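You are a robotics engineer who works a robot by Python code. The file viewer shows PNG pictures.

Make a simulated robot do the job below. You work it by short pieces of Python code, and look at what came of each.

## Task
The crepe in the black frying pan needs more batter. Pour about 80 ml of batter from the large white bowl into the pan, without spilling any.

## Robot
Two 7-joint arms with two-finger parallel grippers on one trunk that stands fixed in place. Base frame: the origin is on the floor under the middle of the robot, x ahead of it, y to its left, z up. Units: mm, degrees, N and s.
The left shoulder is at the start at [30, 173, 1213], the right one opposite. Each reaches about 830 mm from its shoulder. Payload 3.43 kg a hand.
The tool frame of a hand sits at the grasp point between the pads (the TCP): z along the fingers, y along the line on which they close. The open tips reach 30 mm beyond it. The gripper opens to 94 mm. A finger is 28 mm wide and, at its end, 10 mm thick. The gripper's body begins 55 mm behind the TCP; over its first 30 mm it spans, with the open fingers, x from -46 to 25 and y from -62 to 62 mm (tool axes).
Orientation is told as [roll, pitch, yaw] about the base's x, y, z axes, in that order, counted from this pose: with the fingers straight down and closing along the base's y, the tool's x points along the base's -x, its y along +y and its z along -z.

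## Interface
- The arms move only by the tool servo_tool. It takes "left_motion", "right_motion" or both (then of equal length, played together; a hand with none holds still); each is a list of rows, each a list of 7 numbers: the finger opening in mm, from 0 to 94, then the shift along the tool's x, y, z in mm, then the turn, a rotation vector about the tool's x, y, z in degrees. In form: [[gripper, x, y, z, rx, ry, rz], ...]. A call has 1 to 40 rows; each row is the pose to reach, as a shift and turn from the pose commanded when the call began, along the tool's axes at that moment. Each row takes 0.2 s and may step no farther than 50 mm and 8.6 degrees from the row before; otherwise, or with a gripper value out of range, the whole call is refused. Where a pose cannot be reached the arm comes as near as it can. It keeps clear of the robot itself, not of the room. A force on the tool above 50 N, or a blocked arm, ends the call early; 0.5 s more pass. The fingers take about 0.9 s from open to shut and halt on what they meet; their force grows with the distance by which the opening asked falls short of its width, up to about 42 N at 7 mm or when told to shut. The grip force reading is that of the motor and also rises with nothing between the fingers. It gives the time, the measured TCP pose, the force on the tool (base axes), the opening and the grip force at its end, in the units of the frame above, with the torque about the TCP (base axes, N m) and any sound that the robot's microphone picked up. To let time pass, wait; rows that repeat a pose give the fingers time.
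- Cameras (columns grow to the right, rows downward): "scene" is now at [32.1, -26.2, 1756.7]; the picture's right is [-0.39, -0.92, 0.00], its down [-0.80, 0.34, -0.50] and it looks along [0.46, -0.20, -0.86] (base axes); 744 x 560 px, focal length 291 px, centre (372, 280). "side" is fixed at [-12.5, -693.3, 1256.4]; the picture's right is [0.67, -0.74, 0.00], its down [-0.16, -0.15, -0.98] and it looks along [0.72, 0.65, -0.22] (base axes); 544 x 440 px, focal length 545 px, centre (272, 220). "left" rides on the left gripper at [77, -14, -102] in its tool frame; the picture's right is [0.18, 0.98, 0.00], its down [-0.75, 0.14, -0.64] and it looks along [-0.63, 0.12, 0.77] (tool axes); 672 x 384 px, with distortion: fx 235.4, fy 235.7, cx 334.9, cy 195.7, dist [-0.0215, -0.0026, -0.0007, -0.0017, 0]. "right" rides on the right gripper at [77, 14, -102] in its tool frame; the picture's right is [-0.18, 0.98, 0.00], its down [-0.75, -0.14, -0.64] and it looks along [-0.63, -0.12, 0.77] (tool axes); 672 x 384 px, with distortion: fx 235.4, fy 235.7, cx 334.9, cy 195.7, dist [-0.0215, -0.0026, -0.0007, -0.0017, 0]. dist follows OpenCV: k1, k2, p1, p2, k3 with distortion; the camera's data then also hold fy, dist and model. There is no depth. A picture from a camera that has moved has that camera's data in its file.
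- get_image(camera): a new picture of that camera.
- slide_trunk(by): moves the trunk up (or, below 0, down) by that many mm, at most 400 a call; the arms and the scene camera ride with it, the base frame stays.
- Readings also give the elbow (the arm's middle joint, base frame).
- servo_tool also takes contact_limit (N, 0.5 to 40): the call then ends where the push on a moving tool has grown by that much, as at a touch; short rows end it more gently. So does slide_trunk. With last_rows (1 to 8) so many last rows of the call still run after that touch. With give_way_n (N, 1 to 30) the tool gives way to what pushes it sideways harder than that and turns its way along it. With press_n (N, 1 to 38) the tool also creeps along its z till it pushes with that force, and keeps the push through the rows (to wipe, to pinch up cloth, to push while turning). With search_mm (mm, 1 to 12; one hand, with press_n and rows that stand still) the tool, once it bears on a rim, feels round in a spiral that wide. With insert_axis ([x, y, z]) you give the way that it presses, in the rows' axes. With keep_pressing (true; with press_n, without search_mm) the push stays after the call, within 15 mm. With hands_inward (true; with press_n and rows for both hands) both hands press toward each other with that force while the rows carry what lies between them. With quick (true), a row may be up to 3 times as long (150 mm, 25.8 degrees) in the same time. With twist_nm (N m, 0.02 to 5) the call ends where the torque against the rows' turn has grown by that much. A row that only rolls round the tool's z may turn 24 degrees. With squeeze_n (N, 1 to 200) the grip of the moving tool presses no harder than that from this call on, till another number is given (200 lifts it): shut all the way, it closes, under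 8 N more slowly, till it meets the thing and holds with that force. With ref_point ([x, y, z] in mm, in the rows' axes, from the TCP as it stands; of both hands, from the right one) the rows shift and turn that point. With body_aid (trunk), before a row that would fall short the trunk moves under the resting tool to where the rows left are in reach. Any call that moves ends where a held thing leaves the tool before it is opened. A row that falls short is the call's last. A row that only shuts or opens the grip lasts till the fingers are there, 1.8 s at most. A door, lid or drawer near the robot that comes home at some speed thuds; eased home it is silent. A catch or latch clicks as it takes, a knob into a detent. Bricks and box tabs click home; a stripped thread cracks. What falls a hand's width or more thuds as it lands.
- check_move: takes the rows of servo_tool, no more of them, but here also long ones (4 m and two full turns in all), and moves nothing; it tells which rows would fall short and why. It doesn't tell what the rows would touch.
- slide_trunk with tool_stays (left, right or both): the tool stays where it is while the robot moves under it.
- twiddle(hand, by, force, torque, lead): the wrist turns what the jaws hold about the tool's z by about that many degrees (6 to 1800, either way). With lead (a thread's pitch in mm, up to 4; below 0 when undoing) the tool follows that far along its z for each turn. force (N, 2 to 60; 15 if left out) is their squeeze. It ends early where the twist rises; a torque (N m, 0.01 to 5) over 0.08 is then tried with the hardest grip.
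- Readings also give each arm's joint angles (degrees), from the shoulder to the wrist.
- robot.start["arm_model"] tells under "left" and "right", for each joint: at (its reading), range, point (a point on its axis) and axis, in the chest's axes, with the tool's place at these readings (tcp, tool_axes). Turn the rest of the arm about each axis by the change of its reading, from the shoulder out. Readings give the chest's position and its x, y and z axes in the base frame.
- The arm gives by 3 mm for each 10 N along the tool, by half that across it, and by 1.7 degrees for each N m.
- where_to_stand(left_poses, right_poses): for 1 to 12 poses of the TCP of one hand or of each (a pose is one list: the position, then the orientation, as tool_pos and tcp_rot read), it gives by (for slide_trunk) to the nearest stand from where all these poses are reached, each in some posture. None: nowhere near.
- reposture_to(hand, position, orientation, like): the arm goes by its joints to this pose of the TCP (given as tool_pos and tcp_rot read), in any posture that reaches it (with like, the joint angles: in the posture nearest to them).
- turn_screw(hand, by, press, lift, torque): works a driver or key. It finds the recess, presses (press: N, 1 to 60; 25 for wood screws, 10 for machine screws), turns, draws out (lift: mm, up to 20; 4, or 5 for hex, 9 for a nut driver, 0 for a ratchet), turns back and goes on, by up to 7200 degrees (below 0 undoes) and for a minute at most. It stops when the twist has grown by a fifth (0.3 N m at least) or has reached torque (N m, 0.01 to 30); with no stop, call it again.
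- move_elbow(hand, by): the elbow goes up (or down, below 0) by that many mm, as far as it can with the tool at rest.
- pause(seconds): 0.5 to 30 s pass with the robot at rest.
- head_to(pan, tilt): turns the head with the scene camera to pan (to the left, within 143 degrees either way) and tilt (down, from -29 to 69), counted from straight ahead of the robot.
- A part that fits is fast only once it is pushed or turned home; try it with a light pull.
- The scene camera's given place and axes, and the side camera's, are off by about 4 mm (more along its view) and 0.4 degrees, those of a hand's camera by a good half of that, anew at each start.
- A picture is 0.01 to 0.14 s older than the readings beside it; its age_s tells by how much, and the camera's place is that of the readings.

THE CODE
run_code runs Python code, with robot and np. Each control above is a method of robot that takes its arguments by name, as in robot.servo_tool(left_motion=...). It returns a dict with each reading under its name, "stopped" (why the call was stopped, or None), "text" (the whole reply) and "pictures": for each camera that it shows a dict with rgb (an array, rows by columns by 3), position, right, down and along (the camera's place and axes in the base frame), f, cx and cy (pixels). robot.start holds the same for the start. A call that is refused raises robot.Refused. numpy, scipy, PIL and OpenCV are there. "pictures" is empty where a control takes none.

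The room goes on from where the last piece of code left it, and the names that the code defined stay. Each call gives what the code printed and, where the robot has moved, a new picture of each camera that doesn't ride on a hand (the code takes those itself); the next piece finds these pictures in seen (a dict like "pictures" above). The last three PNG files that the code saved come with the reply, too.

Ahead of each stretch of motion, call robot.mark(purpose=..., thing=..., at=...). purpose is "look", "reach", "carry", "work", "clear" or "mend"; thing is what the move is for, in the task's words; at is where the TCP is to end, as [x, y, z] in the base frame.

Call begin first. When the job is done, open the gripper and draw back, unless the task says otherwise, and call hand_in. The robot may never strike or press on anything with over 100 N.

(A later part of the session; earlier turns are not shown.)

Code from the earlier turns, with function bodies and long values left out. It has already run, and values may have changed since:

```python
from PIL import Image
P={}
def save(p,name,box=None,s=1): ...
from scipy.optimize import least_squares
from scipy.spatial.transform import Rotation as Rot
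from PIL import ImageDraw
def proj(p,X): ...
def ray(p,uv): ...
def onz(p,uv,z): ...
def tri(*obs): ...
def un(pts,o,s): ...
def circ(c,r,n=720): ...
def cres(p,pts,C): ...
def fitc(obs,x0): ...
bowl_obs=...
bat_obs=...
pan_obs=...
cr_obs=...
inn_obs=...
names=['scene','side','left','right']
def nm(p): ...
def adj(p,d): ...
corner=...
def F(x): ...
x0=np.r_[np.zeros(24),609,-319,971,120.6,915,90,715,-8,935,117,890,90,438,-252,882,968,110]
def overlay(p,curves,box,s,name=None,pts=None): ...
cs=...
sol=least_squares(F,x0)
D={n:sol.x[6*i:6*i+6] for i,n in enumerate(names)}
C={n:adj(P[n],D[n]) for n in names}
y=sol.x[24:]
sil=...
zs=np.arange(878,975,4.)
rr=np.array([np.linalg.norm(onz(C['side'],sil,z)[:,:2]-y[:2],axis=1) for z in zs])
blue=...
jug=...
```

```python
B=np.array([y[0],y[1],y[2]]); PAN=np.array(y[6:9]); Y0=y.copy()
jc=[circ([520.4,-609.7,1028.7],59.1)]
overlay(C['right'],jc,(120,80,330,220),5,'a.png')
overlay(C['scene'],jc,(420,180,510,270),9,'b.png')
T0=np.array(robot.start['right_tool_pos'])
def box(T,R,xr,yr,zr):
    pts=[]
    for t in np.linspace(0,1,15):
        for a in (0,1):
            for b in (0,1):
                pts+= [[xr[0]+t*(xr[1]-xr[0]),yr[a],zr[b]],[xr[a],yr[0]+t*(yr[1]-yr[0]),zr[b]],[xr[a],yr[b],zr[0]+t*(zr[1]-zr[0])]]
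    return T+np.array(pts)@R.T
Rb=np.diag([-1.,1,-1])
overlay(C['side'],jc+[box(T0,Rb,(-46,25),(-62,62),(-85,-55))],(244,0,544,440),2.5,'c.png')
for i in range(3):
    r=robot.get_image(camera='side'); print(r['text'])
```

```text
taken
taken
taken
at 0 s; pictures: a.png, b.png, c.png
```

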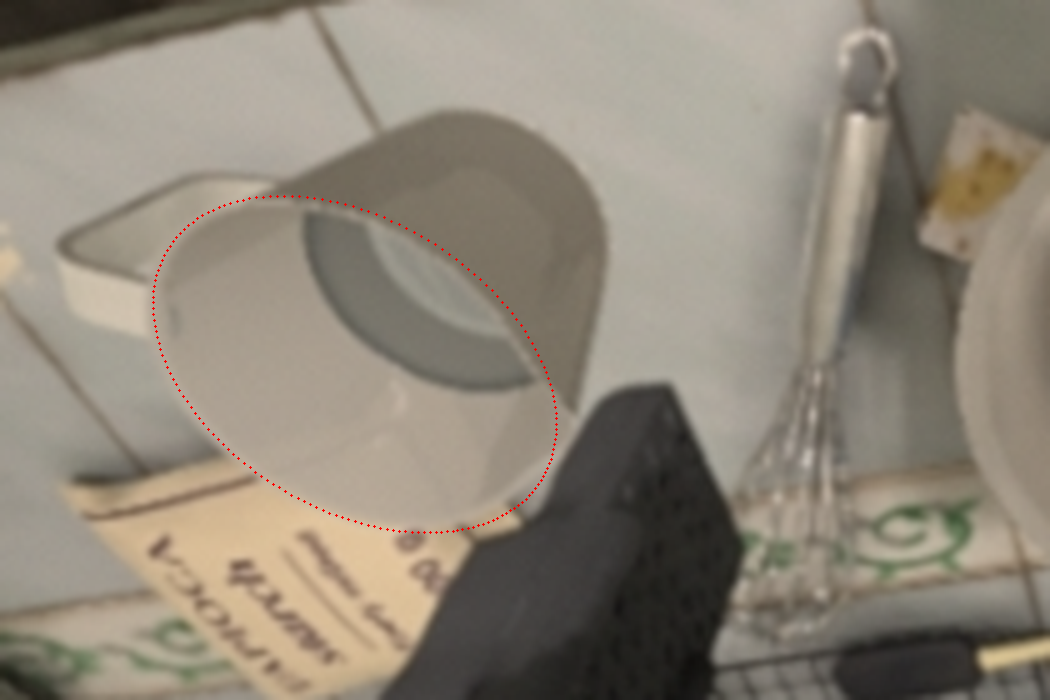

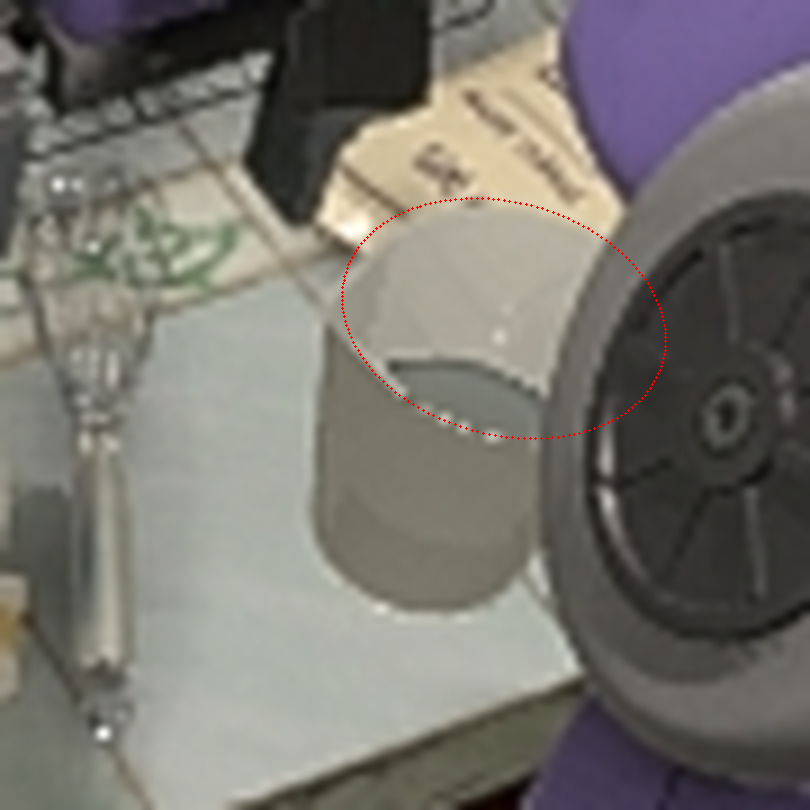

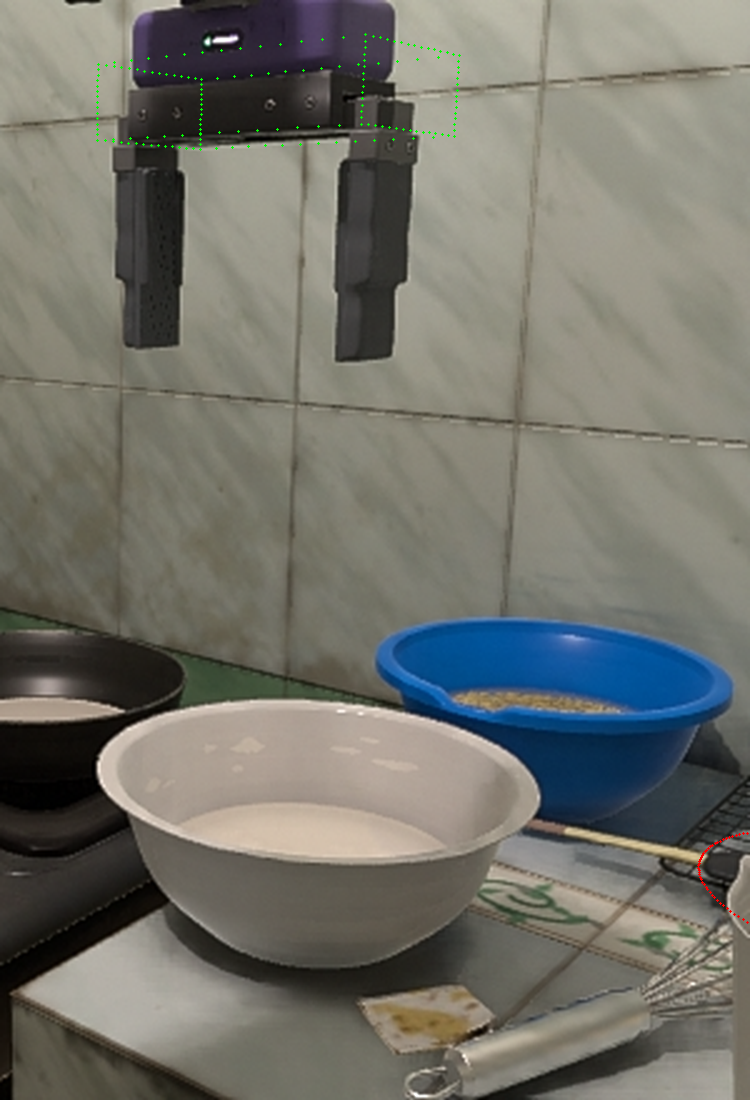

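```python
sp=tri((C['right'],un([(575,412)],(120,80),5)),(C['scene'],un([(330,320)],(420,180),9)),(C['side'],un([(728,897)],(244,0),2.5)));print('spout',sp)
# bowl model in bowl frame (origin at rim centre)
pz=np.array([883.5,886,890,894,902,910,918,926,934,942,950,958,966,972,973.5,975.5])-975.5
pr=np.array([52,56.5,63,68,76,83,89.4,94.2,97.3,100,102.5,105,107.8,110.5,119.7,119.7])
iz=np.array([886,890,894,902,910,918.2,926,934,942,950,958,966,973.4,975.5])-975.5
ir=np.array([52,59,64.5,73,80.3,86.9,91.5,95,97.7,100.3,102.8,105.5,108,119.7])
zz=np.linspace(iz[0],0,900); ri=np.interp(zz,iz,ir); dz=zz[1]-zz[0]
def vol(th,h):
    # liquid below plane: -s*sin(th)+z*cos(th) <= h  (s along the pour direction)
    t=np.radians(max(th,1e-3)); s0=np.clip((zz*np.cos(t)-h)/np.sin(t)/ri,-1,1)
    return (ri**2*(np.arccos(s0)-s0*np.sqrt(1-s0**2))).sum()*dz/1000
def crest(th):
    t=np.radians(th); return (-ir*np.sin(t)+iz*np.cos(t))[-3:].max()
V0=vol(0,918.2-975.5); print('V0',V0)
for th in range(30,52,2):
    t=np.radians(th); print(th,round(vol(th,crest(th))),round(vol(th,-119.7*np.sin(t))))
AM=robot.start['arm_model']['right']; CH=np.array(robot.start['chest position'])
def fk(q):
    R=np.eye(3);t=np.zeros(3);pts=[]
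    for i in range(7):
        a=np.array(AM['axis'][i]);p=np.array(AM['point'][i]); pts.append(R@p+t+CH)
        Ri=Rot.from_rotvec(a*np.radians(q[i]-AM['at'][i])).as_matrix()
        t=R@(p-Ri@p)+t; R=R@Ri
    return R@np.array(AM['tcp'])+t+CH,R@np.array(AM['tool_axes']).T,pts
def ik(T,R,q0):
    rg=np.array(AM['range'])
    def f(q):
        t,r,_=fk(q); return np.r_[t-T,300*Rot.from_matrix(r@R.T).as_rotvec(),0.02*(q-q0)]
    s=least_squares(f,np.clip(q0,rg[:,0]+.01,rg[:,1]-.01),bounds=(rg[:,0],rg[:,1])); return s.x,np.linalg.norm(s.fun[:6])
Z=np.array([0,0,1.])
def U(phi): return np.array([np.cos(np.radians(phi)),np.sin(np.radians(phi)),0])
def Rt(phi,al):
    a=np.radians(al);u=U(phi);z=np.sin(a)*u-np.cos(a)*Z;yy=np.cos(a)*u+np.sin(a)*Z
    return np.c_[np.cross(yy,z),yy,z]
def Rof(rpy): return Rot.from_euler('xyz',rpy,degrees=True).as_matrix()@Rb
def rpy(R): return Rot.from_matrix(R@Rb).as_euler('xyz',degrees=True)
AL=28.5
def grasp(phi,depth=23):
    R=Rt(phi,AL); return B-119.7*U(phi)-1.5*Z+depth*R[:,2]+5*R[:,1],R
for phi in (50,60,70):
    T,R=grasp(phi); q=np.array(robot.start['right_joint angles'])
    q,e=ik(T,R,q); print(phi,'grasp',T,rpy(R),q,round(e,2),fk(q)[2][3],'spout in tool',(sp[0]-T)@R)
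    lip=(B+119.7*U(phi)-T)@R
    for th,zl in ((0,1060),(25,1020),(48,982)):
        R2=Rt(phi,AL+th);T2=np.r_[PAN[:2],zl]-25*U(phi)-R2@lip
        q,e=ik(T2,R2,q); print('   ',th,T2,q,round(e,2),fk(q)[2][3])
print(lip)
```

```text
spout (array([ 552.5, -558.8, 1006.1]), [array([ 1.4, -1.5]), array([-0.7,  1.9]), array([ 8. , -5.8])])
V0 534.1243064730268
30 572 478
32 500 404
34 435 339
36 377 282
38 325 232
40 279 188
42 238 150
44 201 117
46 169 89
48 140 64
50 114 44
50 grasp [ 537.88 -401.31  956.14] [ 28.5   0.  -40. ] [36.71 52.38  3.17 71.77 14.13 43.4  -7.5 ] 0.01 [ 252.84 -385.28 1315.83] spout in tool [-112.43  -73.93  -96.99]
    0 [ 554.67 -198.95 1040.67] [10.21 39.9  -1.46 94.59 13.94 29.11 14.39] 0.01 [ 259.8  -290.14 1410.  ]
    25 [ 573.41 -176.62  907.8 ] [ 48.63  70.99  38.4   89.04   9.08  12.28 -13.07] 0.01 [ 253.62 -407.89 1211.72]
    48 [ 611.55 -131.17  802.58] [ 49.72 108.61  55.19  50.28  11.35  35.25 -41.73] 0.02 [ 245.22 -328.03 1027.08]
60 grasp [ 552.78 -411.74  956.14] [ 28.5   0.  -30. ] [ 36.81  58.98   4.33  56.92  10.    56.02 -12.35] 0.01 [ 267.01 -383.69 1281.36] spout in tool [ -73.29  -88.21 -104.74]
    0 [ 590.23 -223.85 1040.67] [15.05 47.36  2.27 77.12  9.34 43.63  7.74] 0.01 [ 282.23 -301.69 1371.44]
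    25 [ 604.81 -198.6   907.8 ] [ 38.63  72.39  26.78  68.71  19.35  35.18 -21.66] 0.01 [ 287.14 -370.51 1213.25]
    48 [ 634.47 -147.22  802.58] [ 31.57 112.14  37.14  13.16  27.11  63.54 -35.68] 12.68 [ 286.16 -247.11 1029.35]
70 grasp [ 569.26 -419.43  956.14] [ 28.5   0.  -20. ] [ 36.    69.62   6.38  34.2    5.25  72.39 -17.09] 0.03 [ 286.36 -371.16 1225.68] spout in tool [ -31.92  -96.3  -109.13]
    0 [ 629.57 -242.2  1040.67] [17.04 59.22  5.58 51.76  4.82 61.79  1.81] 0.01 [ 312.76 -297.62 1311.49]
    25 [ 639.54 -214.8   907.8 ] [ 29.42  85.32  20.1   32.21  16.96  63.31 -18.76] 0.01 [ 317.85 -310.49 1156.09]
    48 [ 659.83 -159.05  802.58] [ 30.22 108.87  30.76  13.1   28.03  68.26 -33.83] 55.8 [ 293.8  -252.47 1042.87]
[  0.   206.1   89.91]
at 0 s; pictures: none, as the robot has not moved
```

```python
for phi in (40,45,50,55,60):
    T,R=grasp(phi); q=np.array(robot.start['right_joint angles'])
    q,e=ik(T,R,q); print(phi,'grasp',T,rpy(R),q,round(e,2),fk(q)[2][3])
    lip=(B+119.7*U(phi)-T)@R
    poses=[list(T)+list(rpy(R))]
    for th,zl in ((0,1060),(25,1020),(36,995),(45,985)):
        R2=Rt(phi,AL-th);T2=np.r_[PAN[:2],zl]-25*U(phi)-R2@lip
        q,e=ik(T2,R2,q); print('   ',th,T2,q,round(e,2),fk(q)[2][3])
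        poses.append(list(T2)+list(rpy(R2)))
    print(robot.where_to_stand(right_poses=[[float(v) for v in p] for p in poses])['text'])
```

```text
40 grasp [ 525.02 -388.45  956.14] [ 28.5   0.  -50. ] [36.2  47.54  2.86 83.56 17.7  31.89 -2.12] 0.01 [ 241.92 -382.92 1340.89]
    0 [ 523.97 -168.26 1040.67] [  1.69  35.41  -6.85 107.73  20.08  16.53  21.38] 0.01 [ 244.96 -266.39 1437.59]
    25 [ 533.8  -160.02 1097.16] [-21.81  42.53 -27.26  85.92   0.25  52.52  50.77] 0.01 [ 259.61 -177.47 1442.29]
    36 [ 548.05 -148.06 1111.05] [-23.48  51.42 -29.    69.57  -2.26  70.4   54.83] 0.01 [ 285.44 -147.19 1411.29]
    45 [ 563.77 -134.87 1129.75] [-22.1   61.61 -29.56  48.52  -3.42  89.45  56.09] 0.01 [ 312.61 -126.37 1364.99]
by: None
45 grasp [ 531.17 -395.16  956.14] [ 28.5   0.  -45. ] [36.49 49.78  2.89 77.96 16.02 37.56 -4.92] 0.01 [ 247.01 -384.4  1329.32]
    0 [ 538.65 -184.28 1040.67] [  6.47  37.29  -3.89 101.65  16.69  22.59  17.91] 0.01 [ 251.46 -279.84 1424.9 ]
    25 [ 547.72 -175.21 1097.16] [-16.58  43.47 -22.86  81.29  -2.51  54.99  45.88] 0.01 [ 268.9  -192.43 1431.74]
    36 [ 560.87 -162.05 1111.05] [-19.49  52.26 -25.23  65.45  -5.58  71.95  50.21] 0.01 [ 293.57 -159.61 1401.62]
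    45 [ 575.39 -147.54 1129.75] [-19.1   62.84 -26.29  44.07  -7.13  90.73  51.23] 0.01 [ 319.57 -135.38 1353.95]
by: None
50 grasp [ 537.88 -401.31  956.14] [ 28.5   0.  -40. ] [36.71 52.38  3.17 71.77 14.13 43.4  -7.5 ] 0.01 [ 252.84 -385.28 1315.83]
    0 [ 554.67 -198.95 1040.67] [10.21 39.9  -1.46 94.59 13.94 29.11 14.39] 0.01 [ 259.8  -290.14 1410.  ]
    25 [ 562.91 -189.13 1097.16] [-12.05  45.21 -19.13  75.75  -4.53  57.98  40.55] 0.01 [ 278.95 -204.25 1418.75]
    36 [ 574.87 -174.88 1111.05] [-15.94  53.84 -22.1   60.39  -8.2   73.96  45.08] 0.01 [ 302.27 -169.34 1389.25]
    45 [ 588.06 -159.16 1129.75] [-16.26  65.01 -23.66  38.08 -10.18  92.67  45.81] 0.02 [ 327.34 -142.31 1338.53]
by: None
55 grasp [ 545.1  -406.85  956.14] [ 28.5   0.  -35. ] [36.84 55.4   3.65 64.85 12.12 49.5  -9.95] 0.01 [ 259.46 -385.21 1300.07]
    0 [ 571.9  -212.18 1040.67] [13.02 43.23  0.54 86.49 11.55 36.09 10.98] 0.01 [ 270.06 -297.46 1392.44]
    25 [ 579.26 -201.68 1097.16] [ -8.14  47.73 -15.95  69.17  -6.07  61.53  34.96] 0.01 [ 289.93 -213.3  1402.93]
    36 [ 589.93 -186.44 1111.05] [-12.74  56.21 -19.44  54.15 -10.27  76.51  39.55] 0.01 [ 311.75 -176.71 1373.59]
    45 [ 601.7  -169.62 1129.75] [-13.29  68.74 -21.49  29.04 -12.67  96.01  39.7 ] 0.03 [ 336.7  -147.26 1314.74]
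by: None
60 grasp [ 552.78 -411.74  956.14] [ 28.5   0.  -30. ] [ 36.81  58.98   4.33  56.92  10.    56.02 -12.35] 0.01 [ 267.01 -383.69 1281.36]
    0 [ 590.23 -223.85 1040.67] [15.05 47.36  2.27 77.12  9.34 43.63  7.74] 0.01 [ 282.23 -301.69 1371.44]
    25 [ 596.64 -212.75 1097.16] [ -4.77  51.11 -13.14  61.23  -7.33  65.76  29.23] 0.01 [ 302.02 -219.76 1383.44]
    36 [ 605.94 -196.64 1111.05] [ -9.79  59.56 -17.09  46.19 -11.97  79.86  33.63] 0.01 [ 322.27 -181.8  1353.21]
    45 [ 616.2  -178.86 1129.75] [ -9.68  75.67 -19.83  13.27 -14.73 102.28  32.32] 2.96 [ 347.73 -150.08 1272.54]
by: None
at 0 s; pictures: scene, side
```

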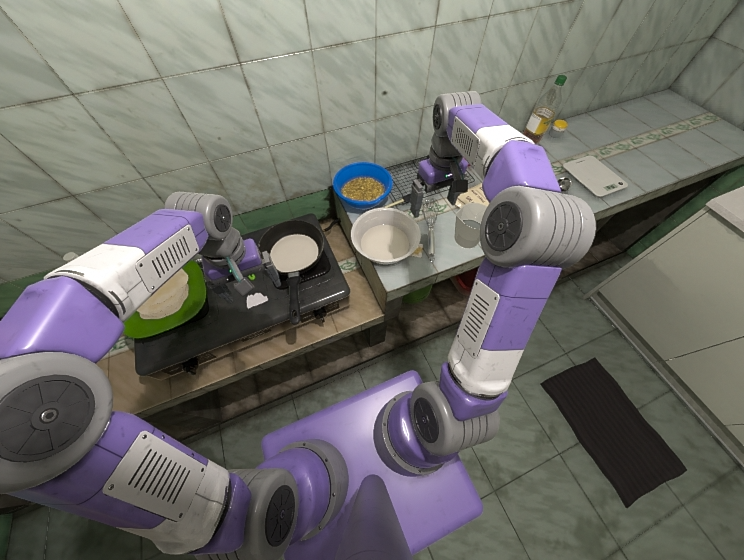

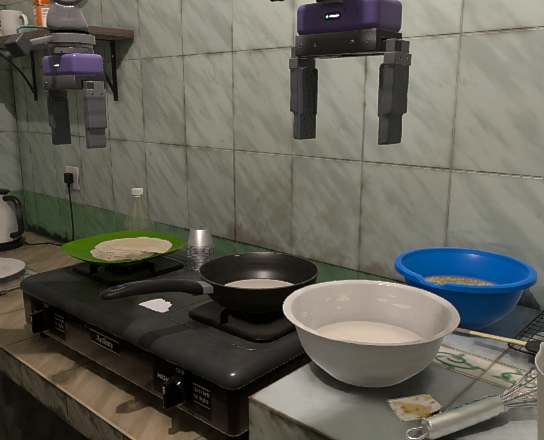

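```python
cur=[np.array(robot.start['right_tool_pos'],float),Rof(robot.start['right_tcp_rot'])]
def rows_of(poses,base=None):
    T0,R0=base or cur
    return [[float(g)]+[float(v) for v in (T-T0)@R0]+[float(v) for v in Rot.from_matrix(R0.T@R).as_rotvec(degrees=True)] for g,T,R in poses]
for phi in (40,50,55):
    T,R=grasp(phi); lip=(B+119.7*U(phi)-T)@R
    ps=[(50,T-90*R[:,2],R),(50,T,R),(50,T+60*Z,R)]
    for th,zl in ((0,1060),(25,1020),(36,995),(45,985)):
        R2=Rt(phi,AL-th);ps.append((50,np.r_[PAN[:2],zl]-25*U(phi)-R2@lip,R2))
    print(phi,robot.check_move(right_motion=rows_of(ps))['text'])
    for g,t,r in ps:
        print('  ',t,rpy(r),robot.where_to_stand(right_poses=[[float(v) for v in list(t)+list(rpy(r))]])['text'])
```

```text
40 every row is in reach
   [ 492.13 -416.05 1035.23] [ 28.5   0.  -50. ] by: 0.0
   [ 525.02 -388.45  956.14] [ 28.5   0.  -50. ] by: -100.0
   [ 525.02 -388.45 1016.14] [ 28.5   0.  -50. ] by: 0.0
   [ 523.97 -168.26 1040.67] [ 28.5   0.  -50. ] by: 0.0
   [ 533.8  -160.02 1097.16] [  3.5   0.  -50. ] by: 0.0
   [ 548.05 -148.06 1111.05] [ -7.5   0.  -50. ] by: 0.0
   [ 563.77 -134.87 1129.75] [-16.5   0.  -50. ] by: None
50 every row is in reach
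   [ 510.28 -434.21 1035.23] [ 28.5   0.  -40. ] by: 0.0
   [ 537.88 -401.31  956.14] [ 28.5   0.  -40. ] by: 0.0
   [ 537.88 -401.31 1016.14] [ 28.5   0.  -40. ] by: 0.0
   [ 554.67 -198.95 1040.67] [ 28.5   0.  -40. ] by: 0.0
   [ 562.91 -189.13 1097.16] [  3.5   0.  -40. ] by: 0.0
   [ 574.87 -174.88 1111.05] [ -7.5   0.  -40. ] by: 0.0
   [ 588.06 -159.16 1129.75] [-16.5   0.  -40. ] by: None
55 every row is in reach
   [ 520.47 -442.03 1035.23] [ 28.5   0.  -35. ] by: 0.0
   [ 545.1  -406.85  956.14] [ 28.5   0.  -35. ] by: 0.0
   [ 545.1  -406.85 1016.14] [ 28.5   0.  -35. ] by: 0.0
   [ 571.9  -212.18 1040.67] [ 28.5   0.  -35. ] by: 0.0
   [ 579.26 -201.68 1097.16] [  3.5   0.  -35. ] by: 0.0
   [ 589.93 -186.44 1111.05] [ -7.5   0.  -35. ] by: 0.0
   [ 601.7  -169.62 1129.75] [-16.5  -0.  -35. ] by: None
at 0 s; pictures: scene, side
```

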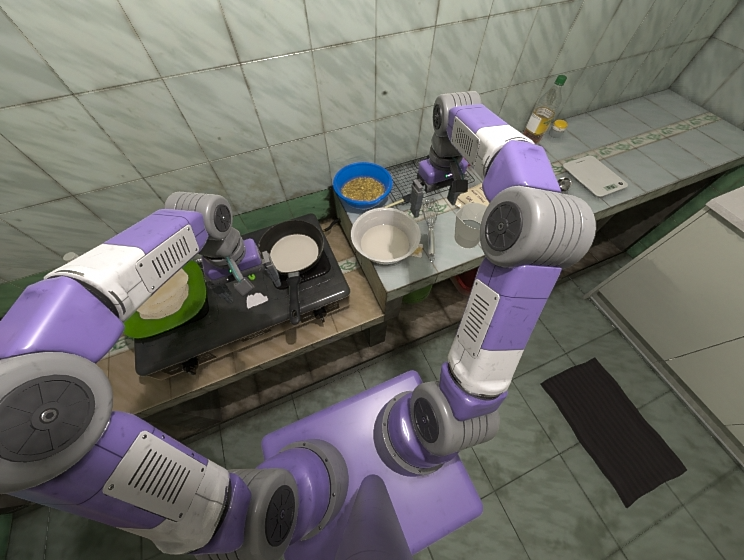

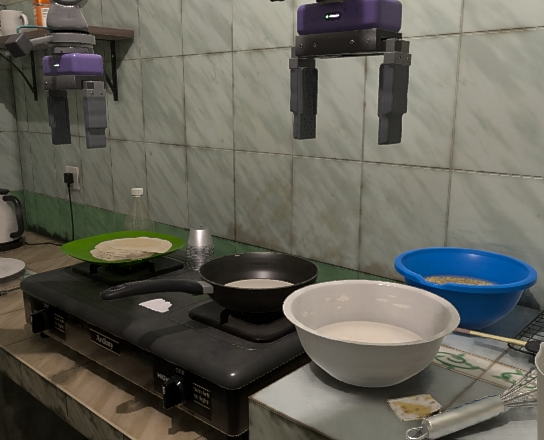

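```python
PHI=50;u=U(PHI)
def mj(s): return 10*s**3-15*s**4+6*s**5
def slerp(R0,R1,s): return R0@Rot.from_rotvec(s*Rot.from_matrix(R0.T@R1).as_rotvec()).as_matrix()
LOG=[]
def show(r):
    print({k:v for k,v in r.items() if k.startswith('right') or k in('time','stopped','chest position') or 'sound' in k})
def go(poses,**kw):
    r=robot.servo_tool(right_motion=rows_of(poses),**kw); LOG.append(r)
    if r['stopped']: cur[:]=[np.array(r['right_tool_pos'],float),Rof(r['right_tcp_rot'])]
    else: cur[:]=[poses[-1][1].copy(),poses[-1][2].copy()]
    return r
TG,RG=grasp(PHI); Tp=TG-85*RG[:,2]
T0,R0=cur
c1=Tp-80*RG[:,2]
n=13; ps=[]
for i in range(1,n+1):
    s=mj(i/n); ps.append((94+(44-94)*min(1,i/8),(1-s)**2*T0+2*s*(1-s)*c1+s*s*Tp,slerp(R0,RG,s)))
robot.mark(purpose='reach',thing='large white bowl',at=[float(v) for v in TG])
r=go(ps); print(r['text']); print(r['pictures'].keys())
P2=robot.get_image(camera='right')['pictures']['right']
def hand_adj(p,r):
    Rm=Rof(r['right_tcp_rot'])@Rof(robot.start['right_tcp_rot']).T
    return adj(p,np.r_[Rm@D['right'][:3],Rm@D['right'][3:]])
r_pre=r
cs=[circ(Y0[0:3],Y0[3]),circ([Y0[0],Y0[1],Y0[4]],Y0[5]),circ(Y0[6:9],Y0[9]),circ([Y0[6],Y0[7],Y0[10]],Y0[11]),circ([Y0[0],Y0[1],Y0[15]],Y0[16])]
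overlay(hand_adj(P2,r),cs,(0,0,672,384),2,'a.png')
```

```text
time: 2.8
left_tool_pos: [420.0, 95.5, 1216.5]
left_tcp_rot: [0.1, 0.0, 0.0]
left_ft_force: [0.5, 0.1, 0.0]
left_torque: [0.01, 0.01, 0.0]
left_width: 94.1
left_grip_force: 0.0
left_joint angles: [-20.1, 19.6, 0.4, 101.4, -20.5, 67.7, 29.8]
left_elbow: [162.5, 226.2, 1504.9]
right_tool_pos: [510.4, -434.0, 1031.2]
right_tcp_rot: [28.3, 0.0, -40.0]
right_ft_force: [0.3, -0.3, -0.1]
right_torque: [0.03, 0.02, -0.04]
right_width: 44.0
right_grip_force: 0.1
right_joint angles: [34.7, 42.0, -3.5, 74.6, 18.9, 51.9, -10.6]
right_elbow: [229.8, -374.6, 1365.7]
right joints allow a turn about the tool's z of: [200.0, -200.0]
trunk travel left (down, up): [-330.0, 80.0]
chest position: [-0.3, 0.2, 1213.6]
chest axes: [[1.0, 0.0, -0.0001], [0.0, 1.0, -0.0001], [0.0001, 0.0001, 1.0]]
head pan, tilt: [-22.8, 59.8]
dict_keys([])
at 3 s; pictures: scene, side, a.png
```

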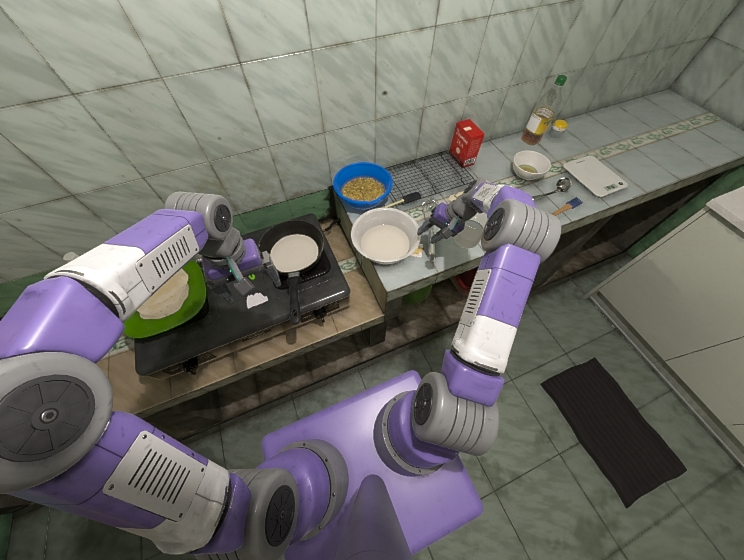

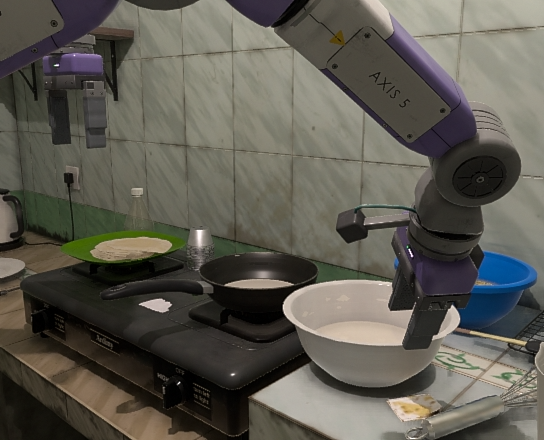

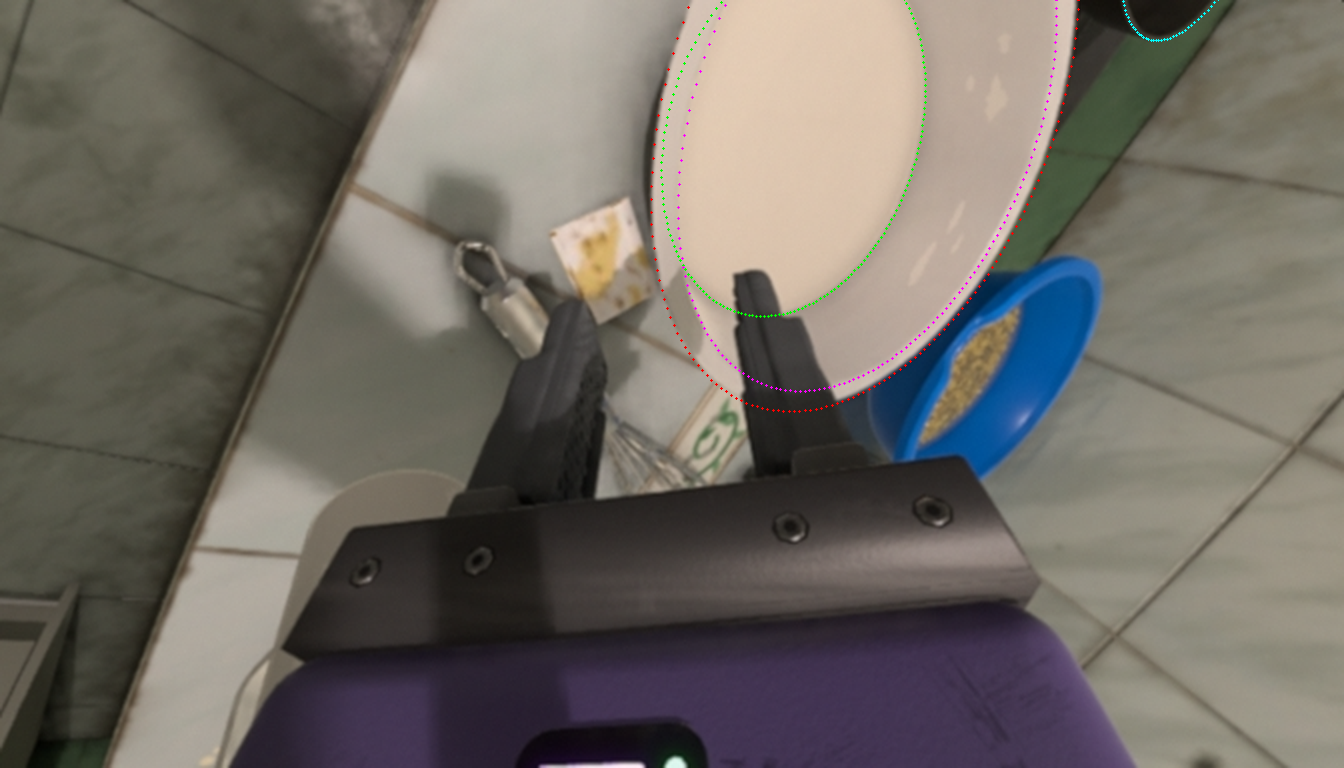

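```python
TG,RG=grasp(PHI,25)
T0=cur[0].copy(); n=7
ps=[(44,T0+(TG-T0)*mj(i/n),RG) for i in range(1,n+1)]
ps+=[(32,TG,RG),(22,TG,RG),(14,TG,RG),(0,TG,RG)]
r=go(ps); show(r); print(r['text'][:300]); r_g=r
P3=robot.get_image(camera='right')['pictures']['right']
overlay(hand_adj(P3,r),cs,(0,0,672,384),2,'a.png')
def cam(n): return adj(robot.get_image(camera=n)['pictures'][n],D[n])
overlay(cam('side'),cs,(190,240,470,400),5,'b.png')
```

```text
{'stopped': None, 'time': 6.1, 'right_tool_pos': [539.5, -400.1, 957.5], 'right_tcp_rot': [28.7, -0.1, -39.8], 'right_ft_force': [0.7, 2.2, 5.2], 'right_mean force': [0.93, 1.56, 2.69], 'right_torque': [0.15, -0.07, 0.03], 'right_width': 14.2, 'right_grip_force': 37.4, 'right_joint angles': [33.7, 52.3, -2.0, 71.7, 20.1, 44.4, -11.3], 'right_elbow': [259.9, -377.2, 1317.7], "right joints allow a turn about the tool's z of": [200.0, -200.0], 'chest position': [-0.6, 0.6, 1213.7]}
time: 6.1
left_tool_pos: [419.6, 95.9, 1216.5]
left_tcp_rot: [0.1, 0.0, 0.0]
left_ft_force: [-0.6, 0.3, 0.0]
left_mean force: [-0.07, 0.07, -0.04]
left_torque: [-0.01, 0.01, 0.01]
left_width: 94.1
left_grip_force: 0.1
left_joint angles: [-20.1, 19.6, 0.4, 101.4, -20.5, 67.7, 29.8]
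left_elbow: [162.5
at 6 s; pictures: scene, side, a.png, b.png
```

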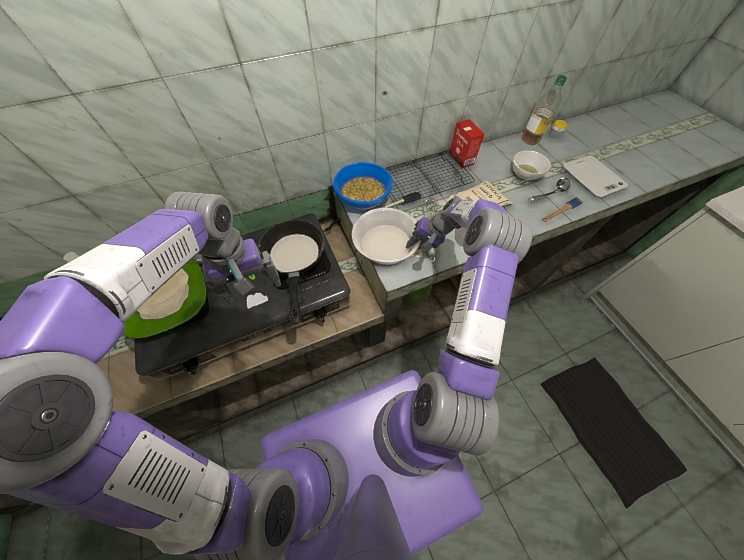

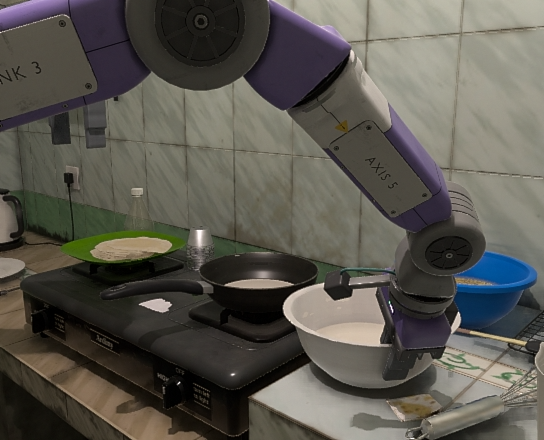

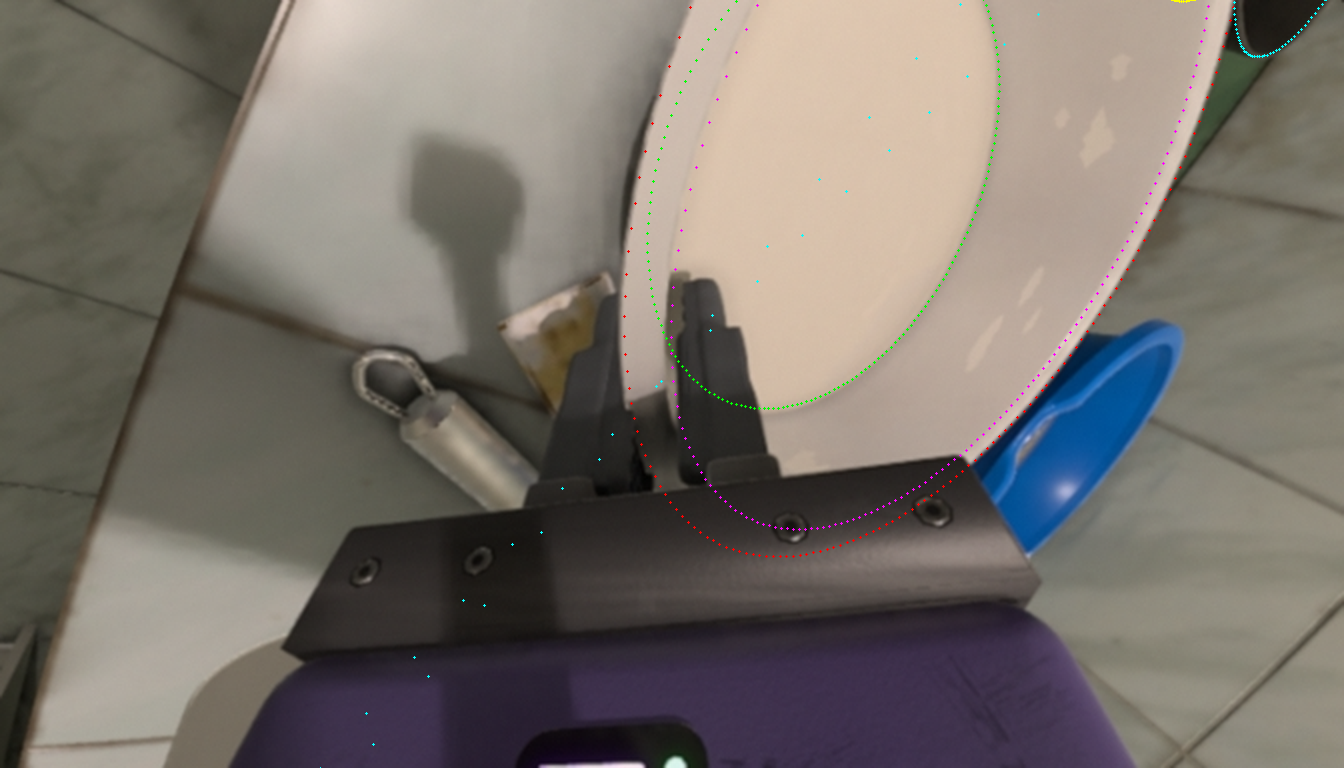

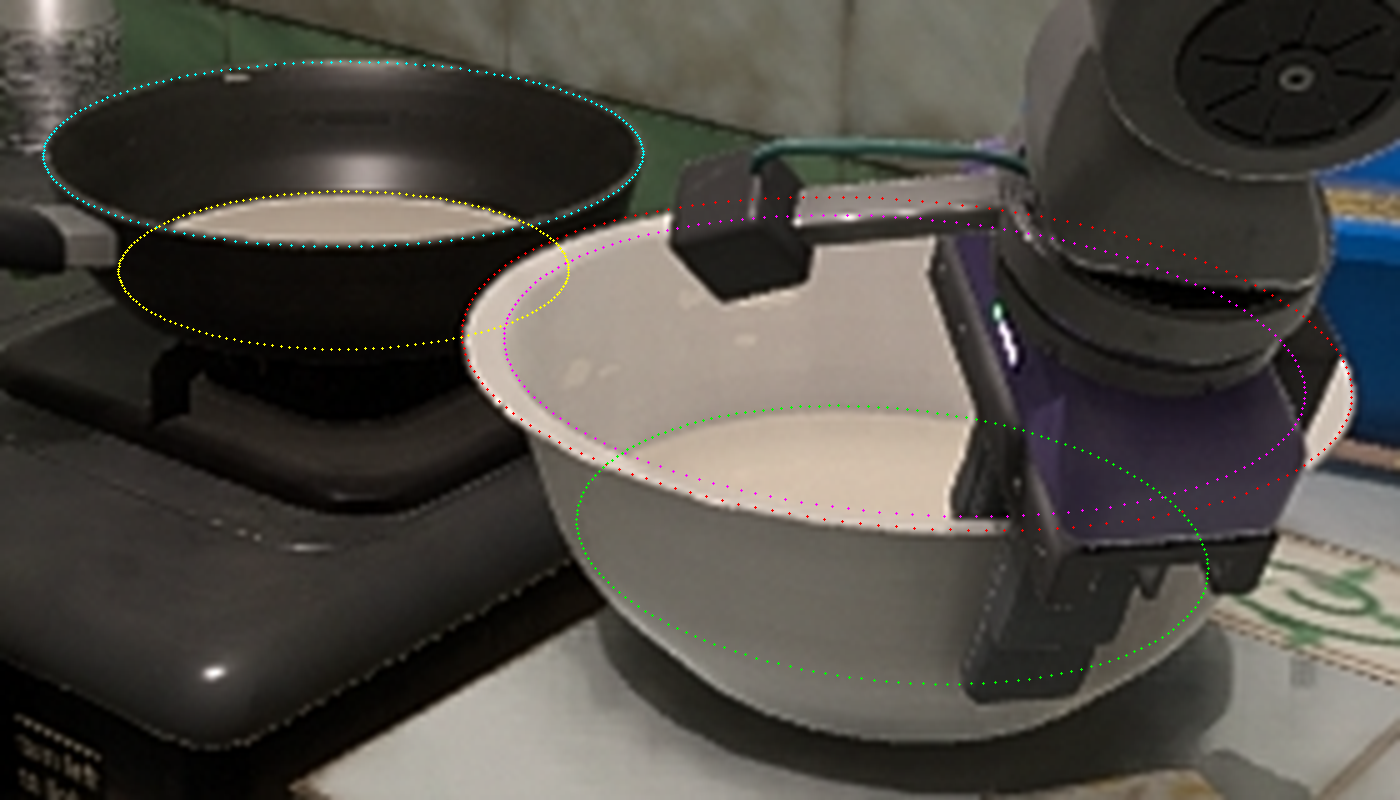

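```python
robot.mark(purpose='carry',thing='large white bowl',at=[560.,-192.,1085.])
T0=cur[0].copy(); T1=T0+np.array([0,10,75.]); n=9
ps=[(0,T0+np.array([0,10,0.])*mj(i/n)**2+75*Z*mj(i/n),Rt(PHI,AL+1.5*min(1,i/4))) for i in range(1,n+1)]
r=go(ps); show(r); r_l=r
P4=robot.get_image(camera='right')['pictures']['right']
def pose(r): return np.array(r['right_tool_pos'],float),Rof(r['right_tcp_rot'])
def carry(X,r,r0=None):
    Tg,Rg=pose(r0 or r_g);T,R=pose(r); return (X-Tg)@Rg@R.T+T
cs2=[carry(cs[0],r),carry(cs[1],r),carry(cs[4],r)]
overlay(hand_adj(P4,r),cs2,(0,0,672,384),2,'a.png')
S4={n:cam(n) for n in ['side','scene','left']}
overlay(S4['side'],cs2,(190,200,470,400),5,'b.png')
overlay(S4['scene'],cs2,(320,190,470,300),8,'c.png')
```

```text
{'stopped': None, 'time': 8.5, 'right_tool_pos': [539.1, -391.8, 1030.7], 'right_tcp_rot': [29.9, -0.1, -39.8], 'right_ft_force': [0.2, -0.8, -6.7], 'right_torque': [-0.44, 0.42, 0.0], 'right_width': 14.2, 'right_grip_force': 37.3, 'right_joint angles': [30.9, 43.2, -2.2, 75.9, 19.5, 48.5, -7.4], 'right_elbow': [241.2, -364.7, 1365.1], "right joints allow a turn about the tool's z of": [200.0, -210.0], 'chest position': [0.1, -0.1, 1213.6]}
at 9 s; pictures: scene, side, a.png, b.png, c.png
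```

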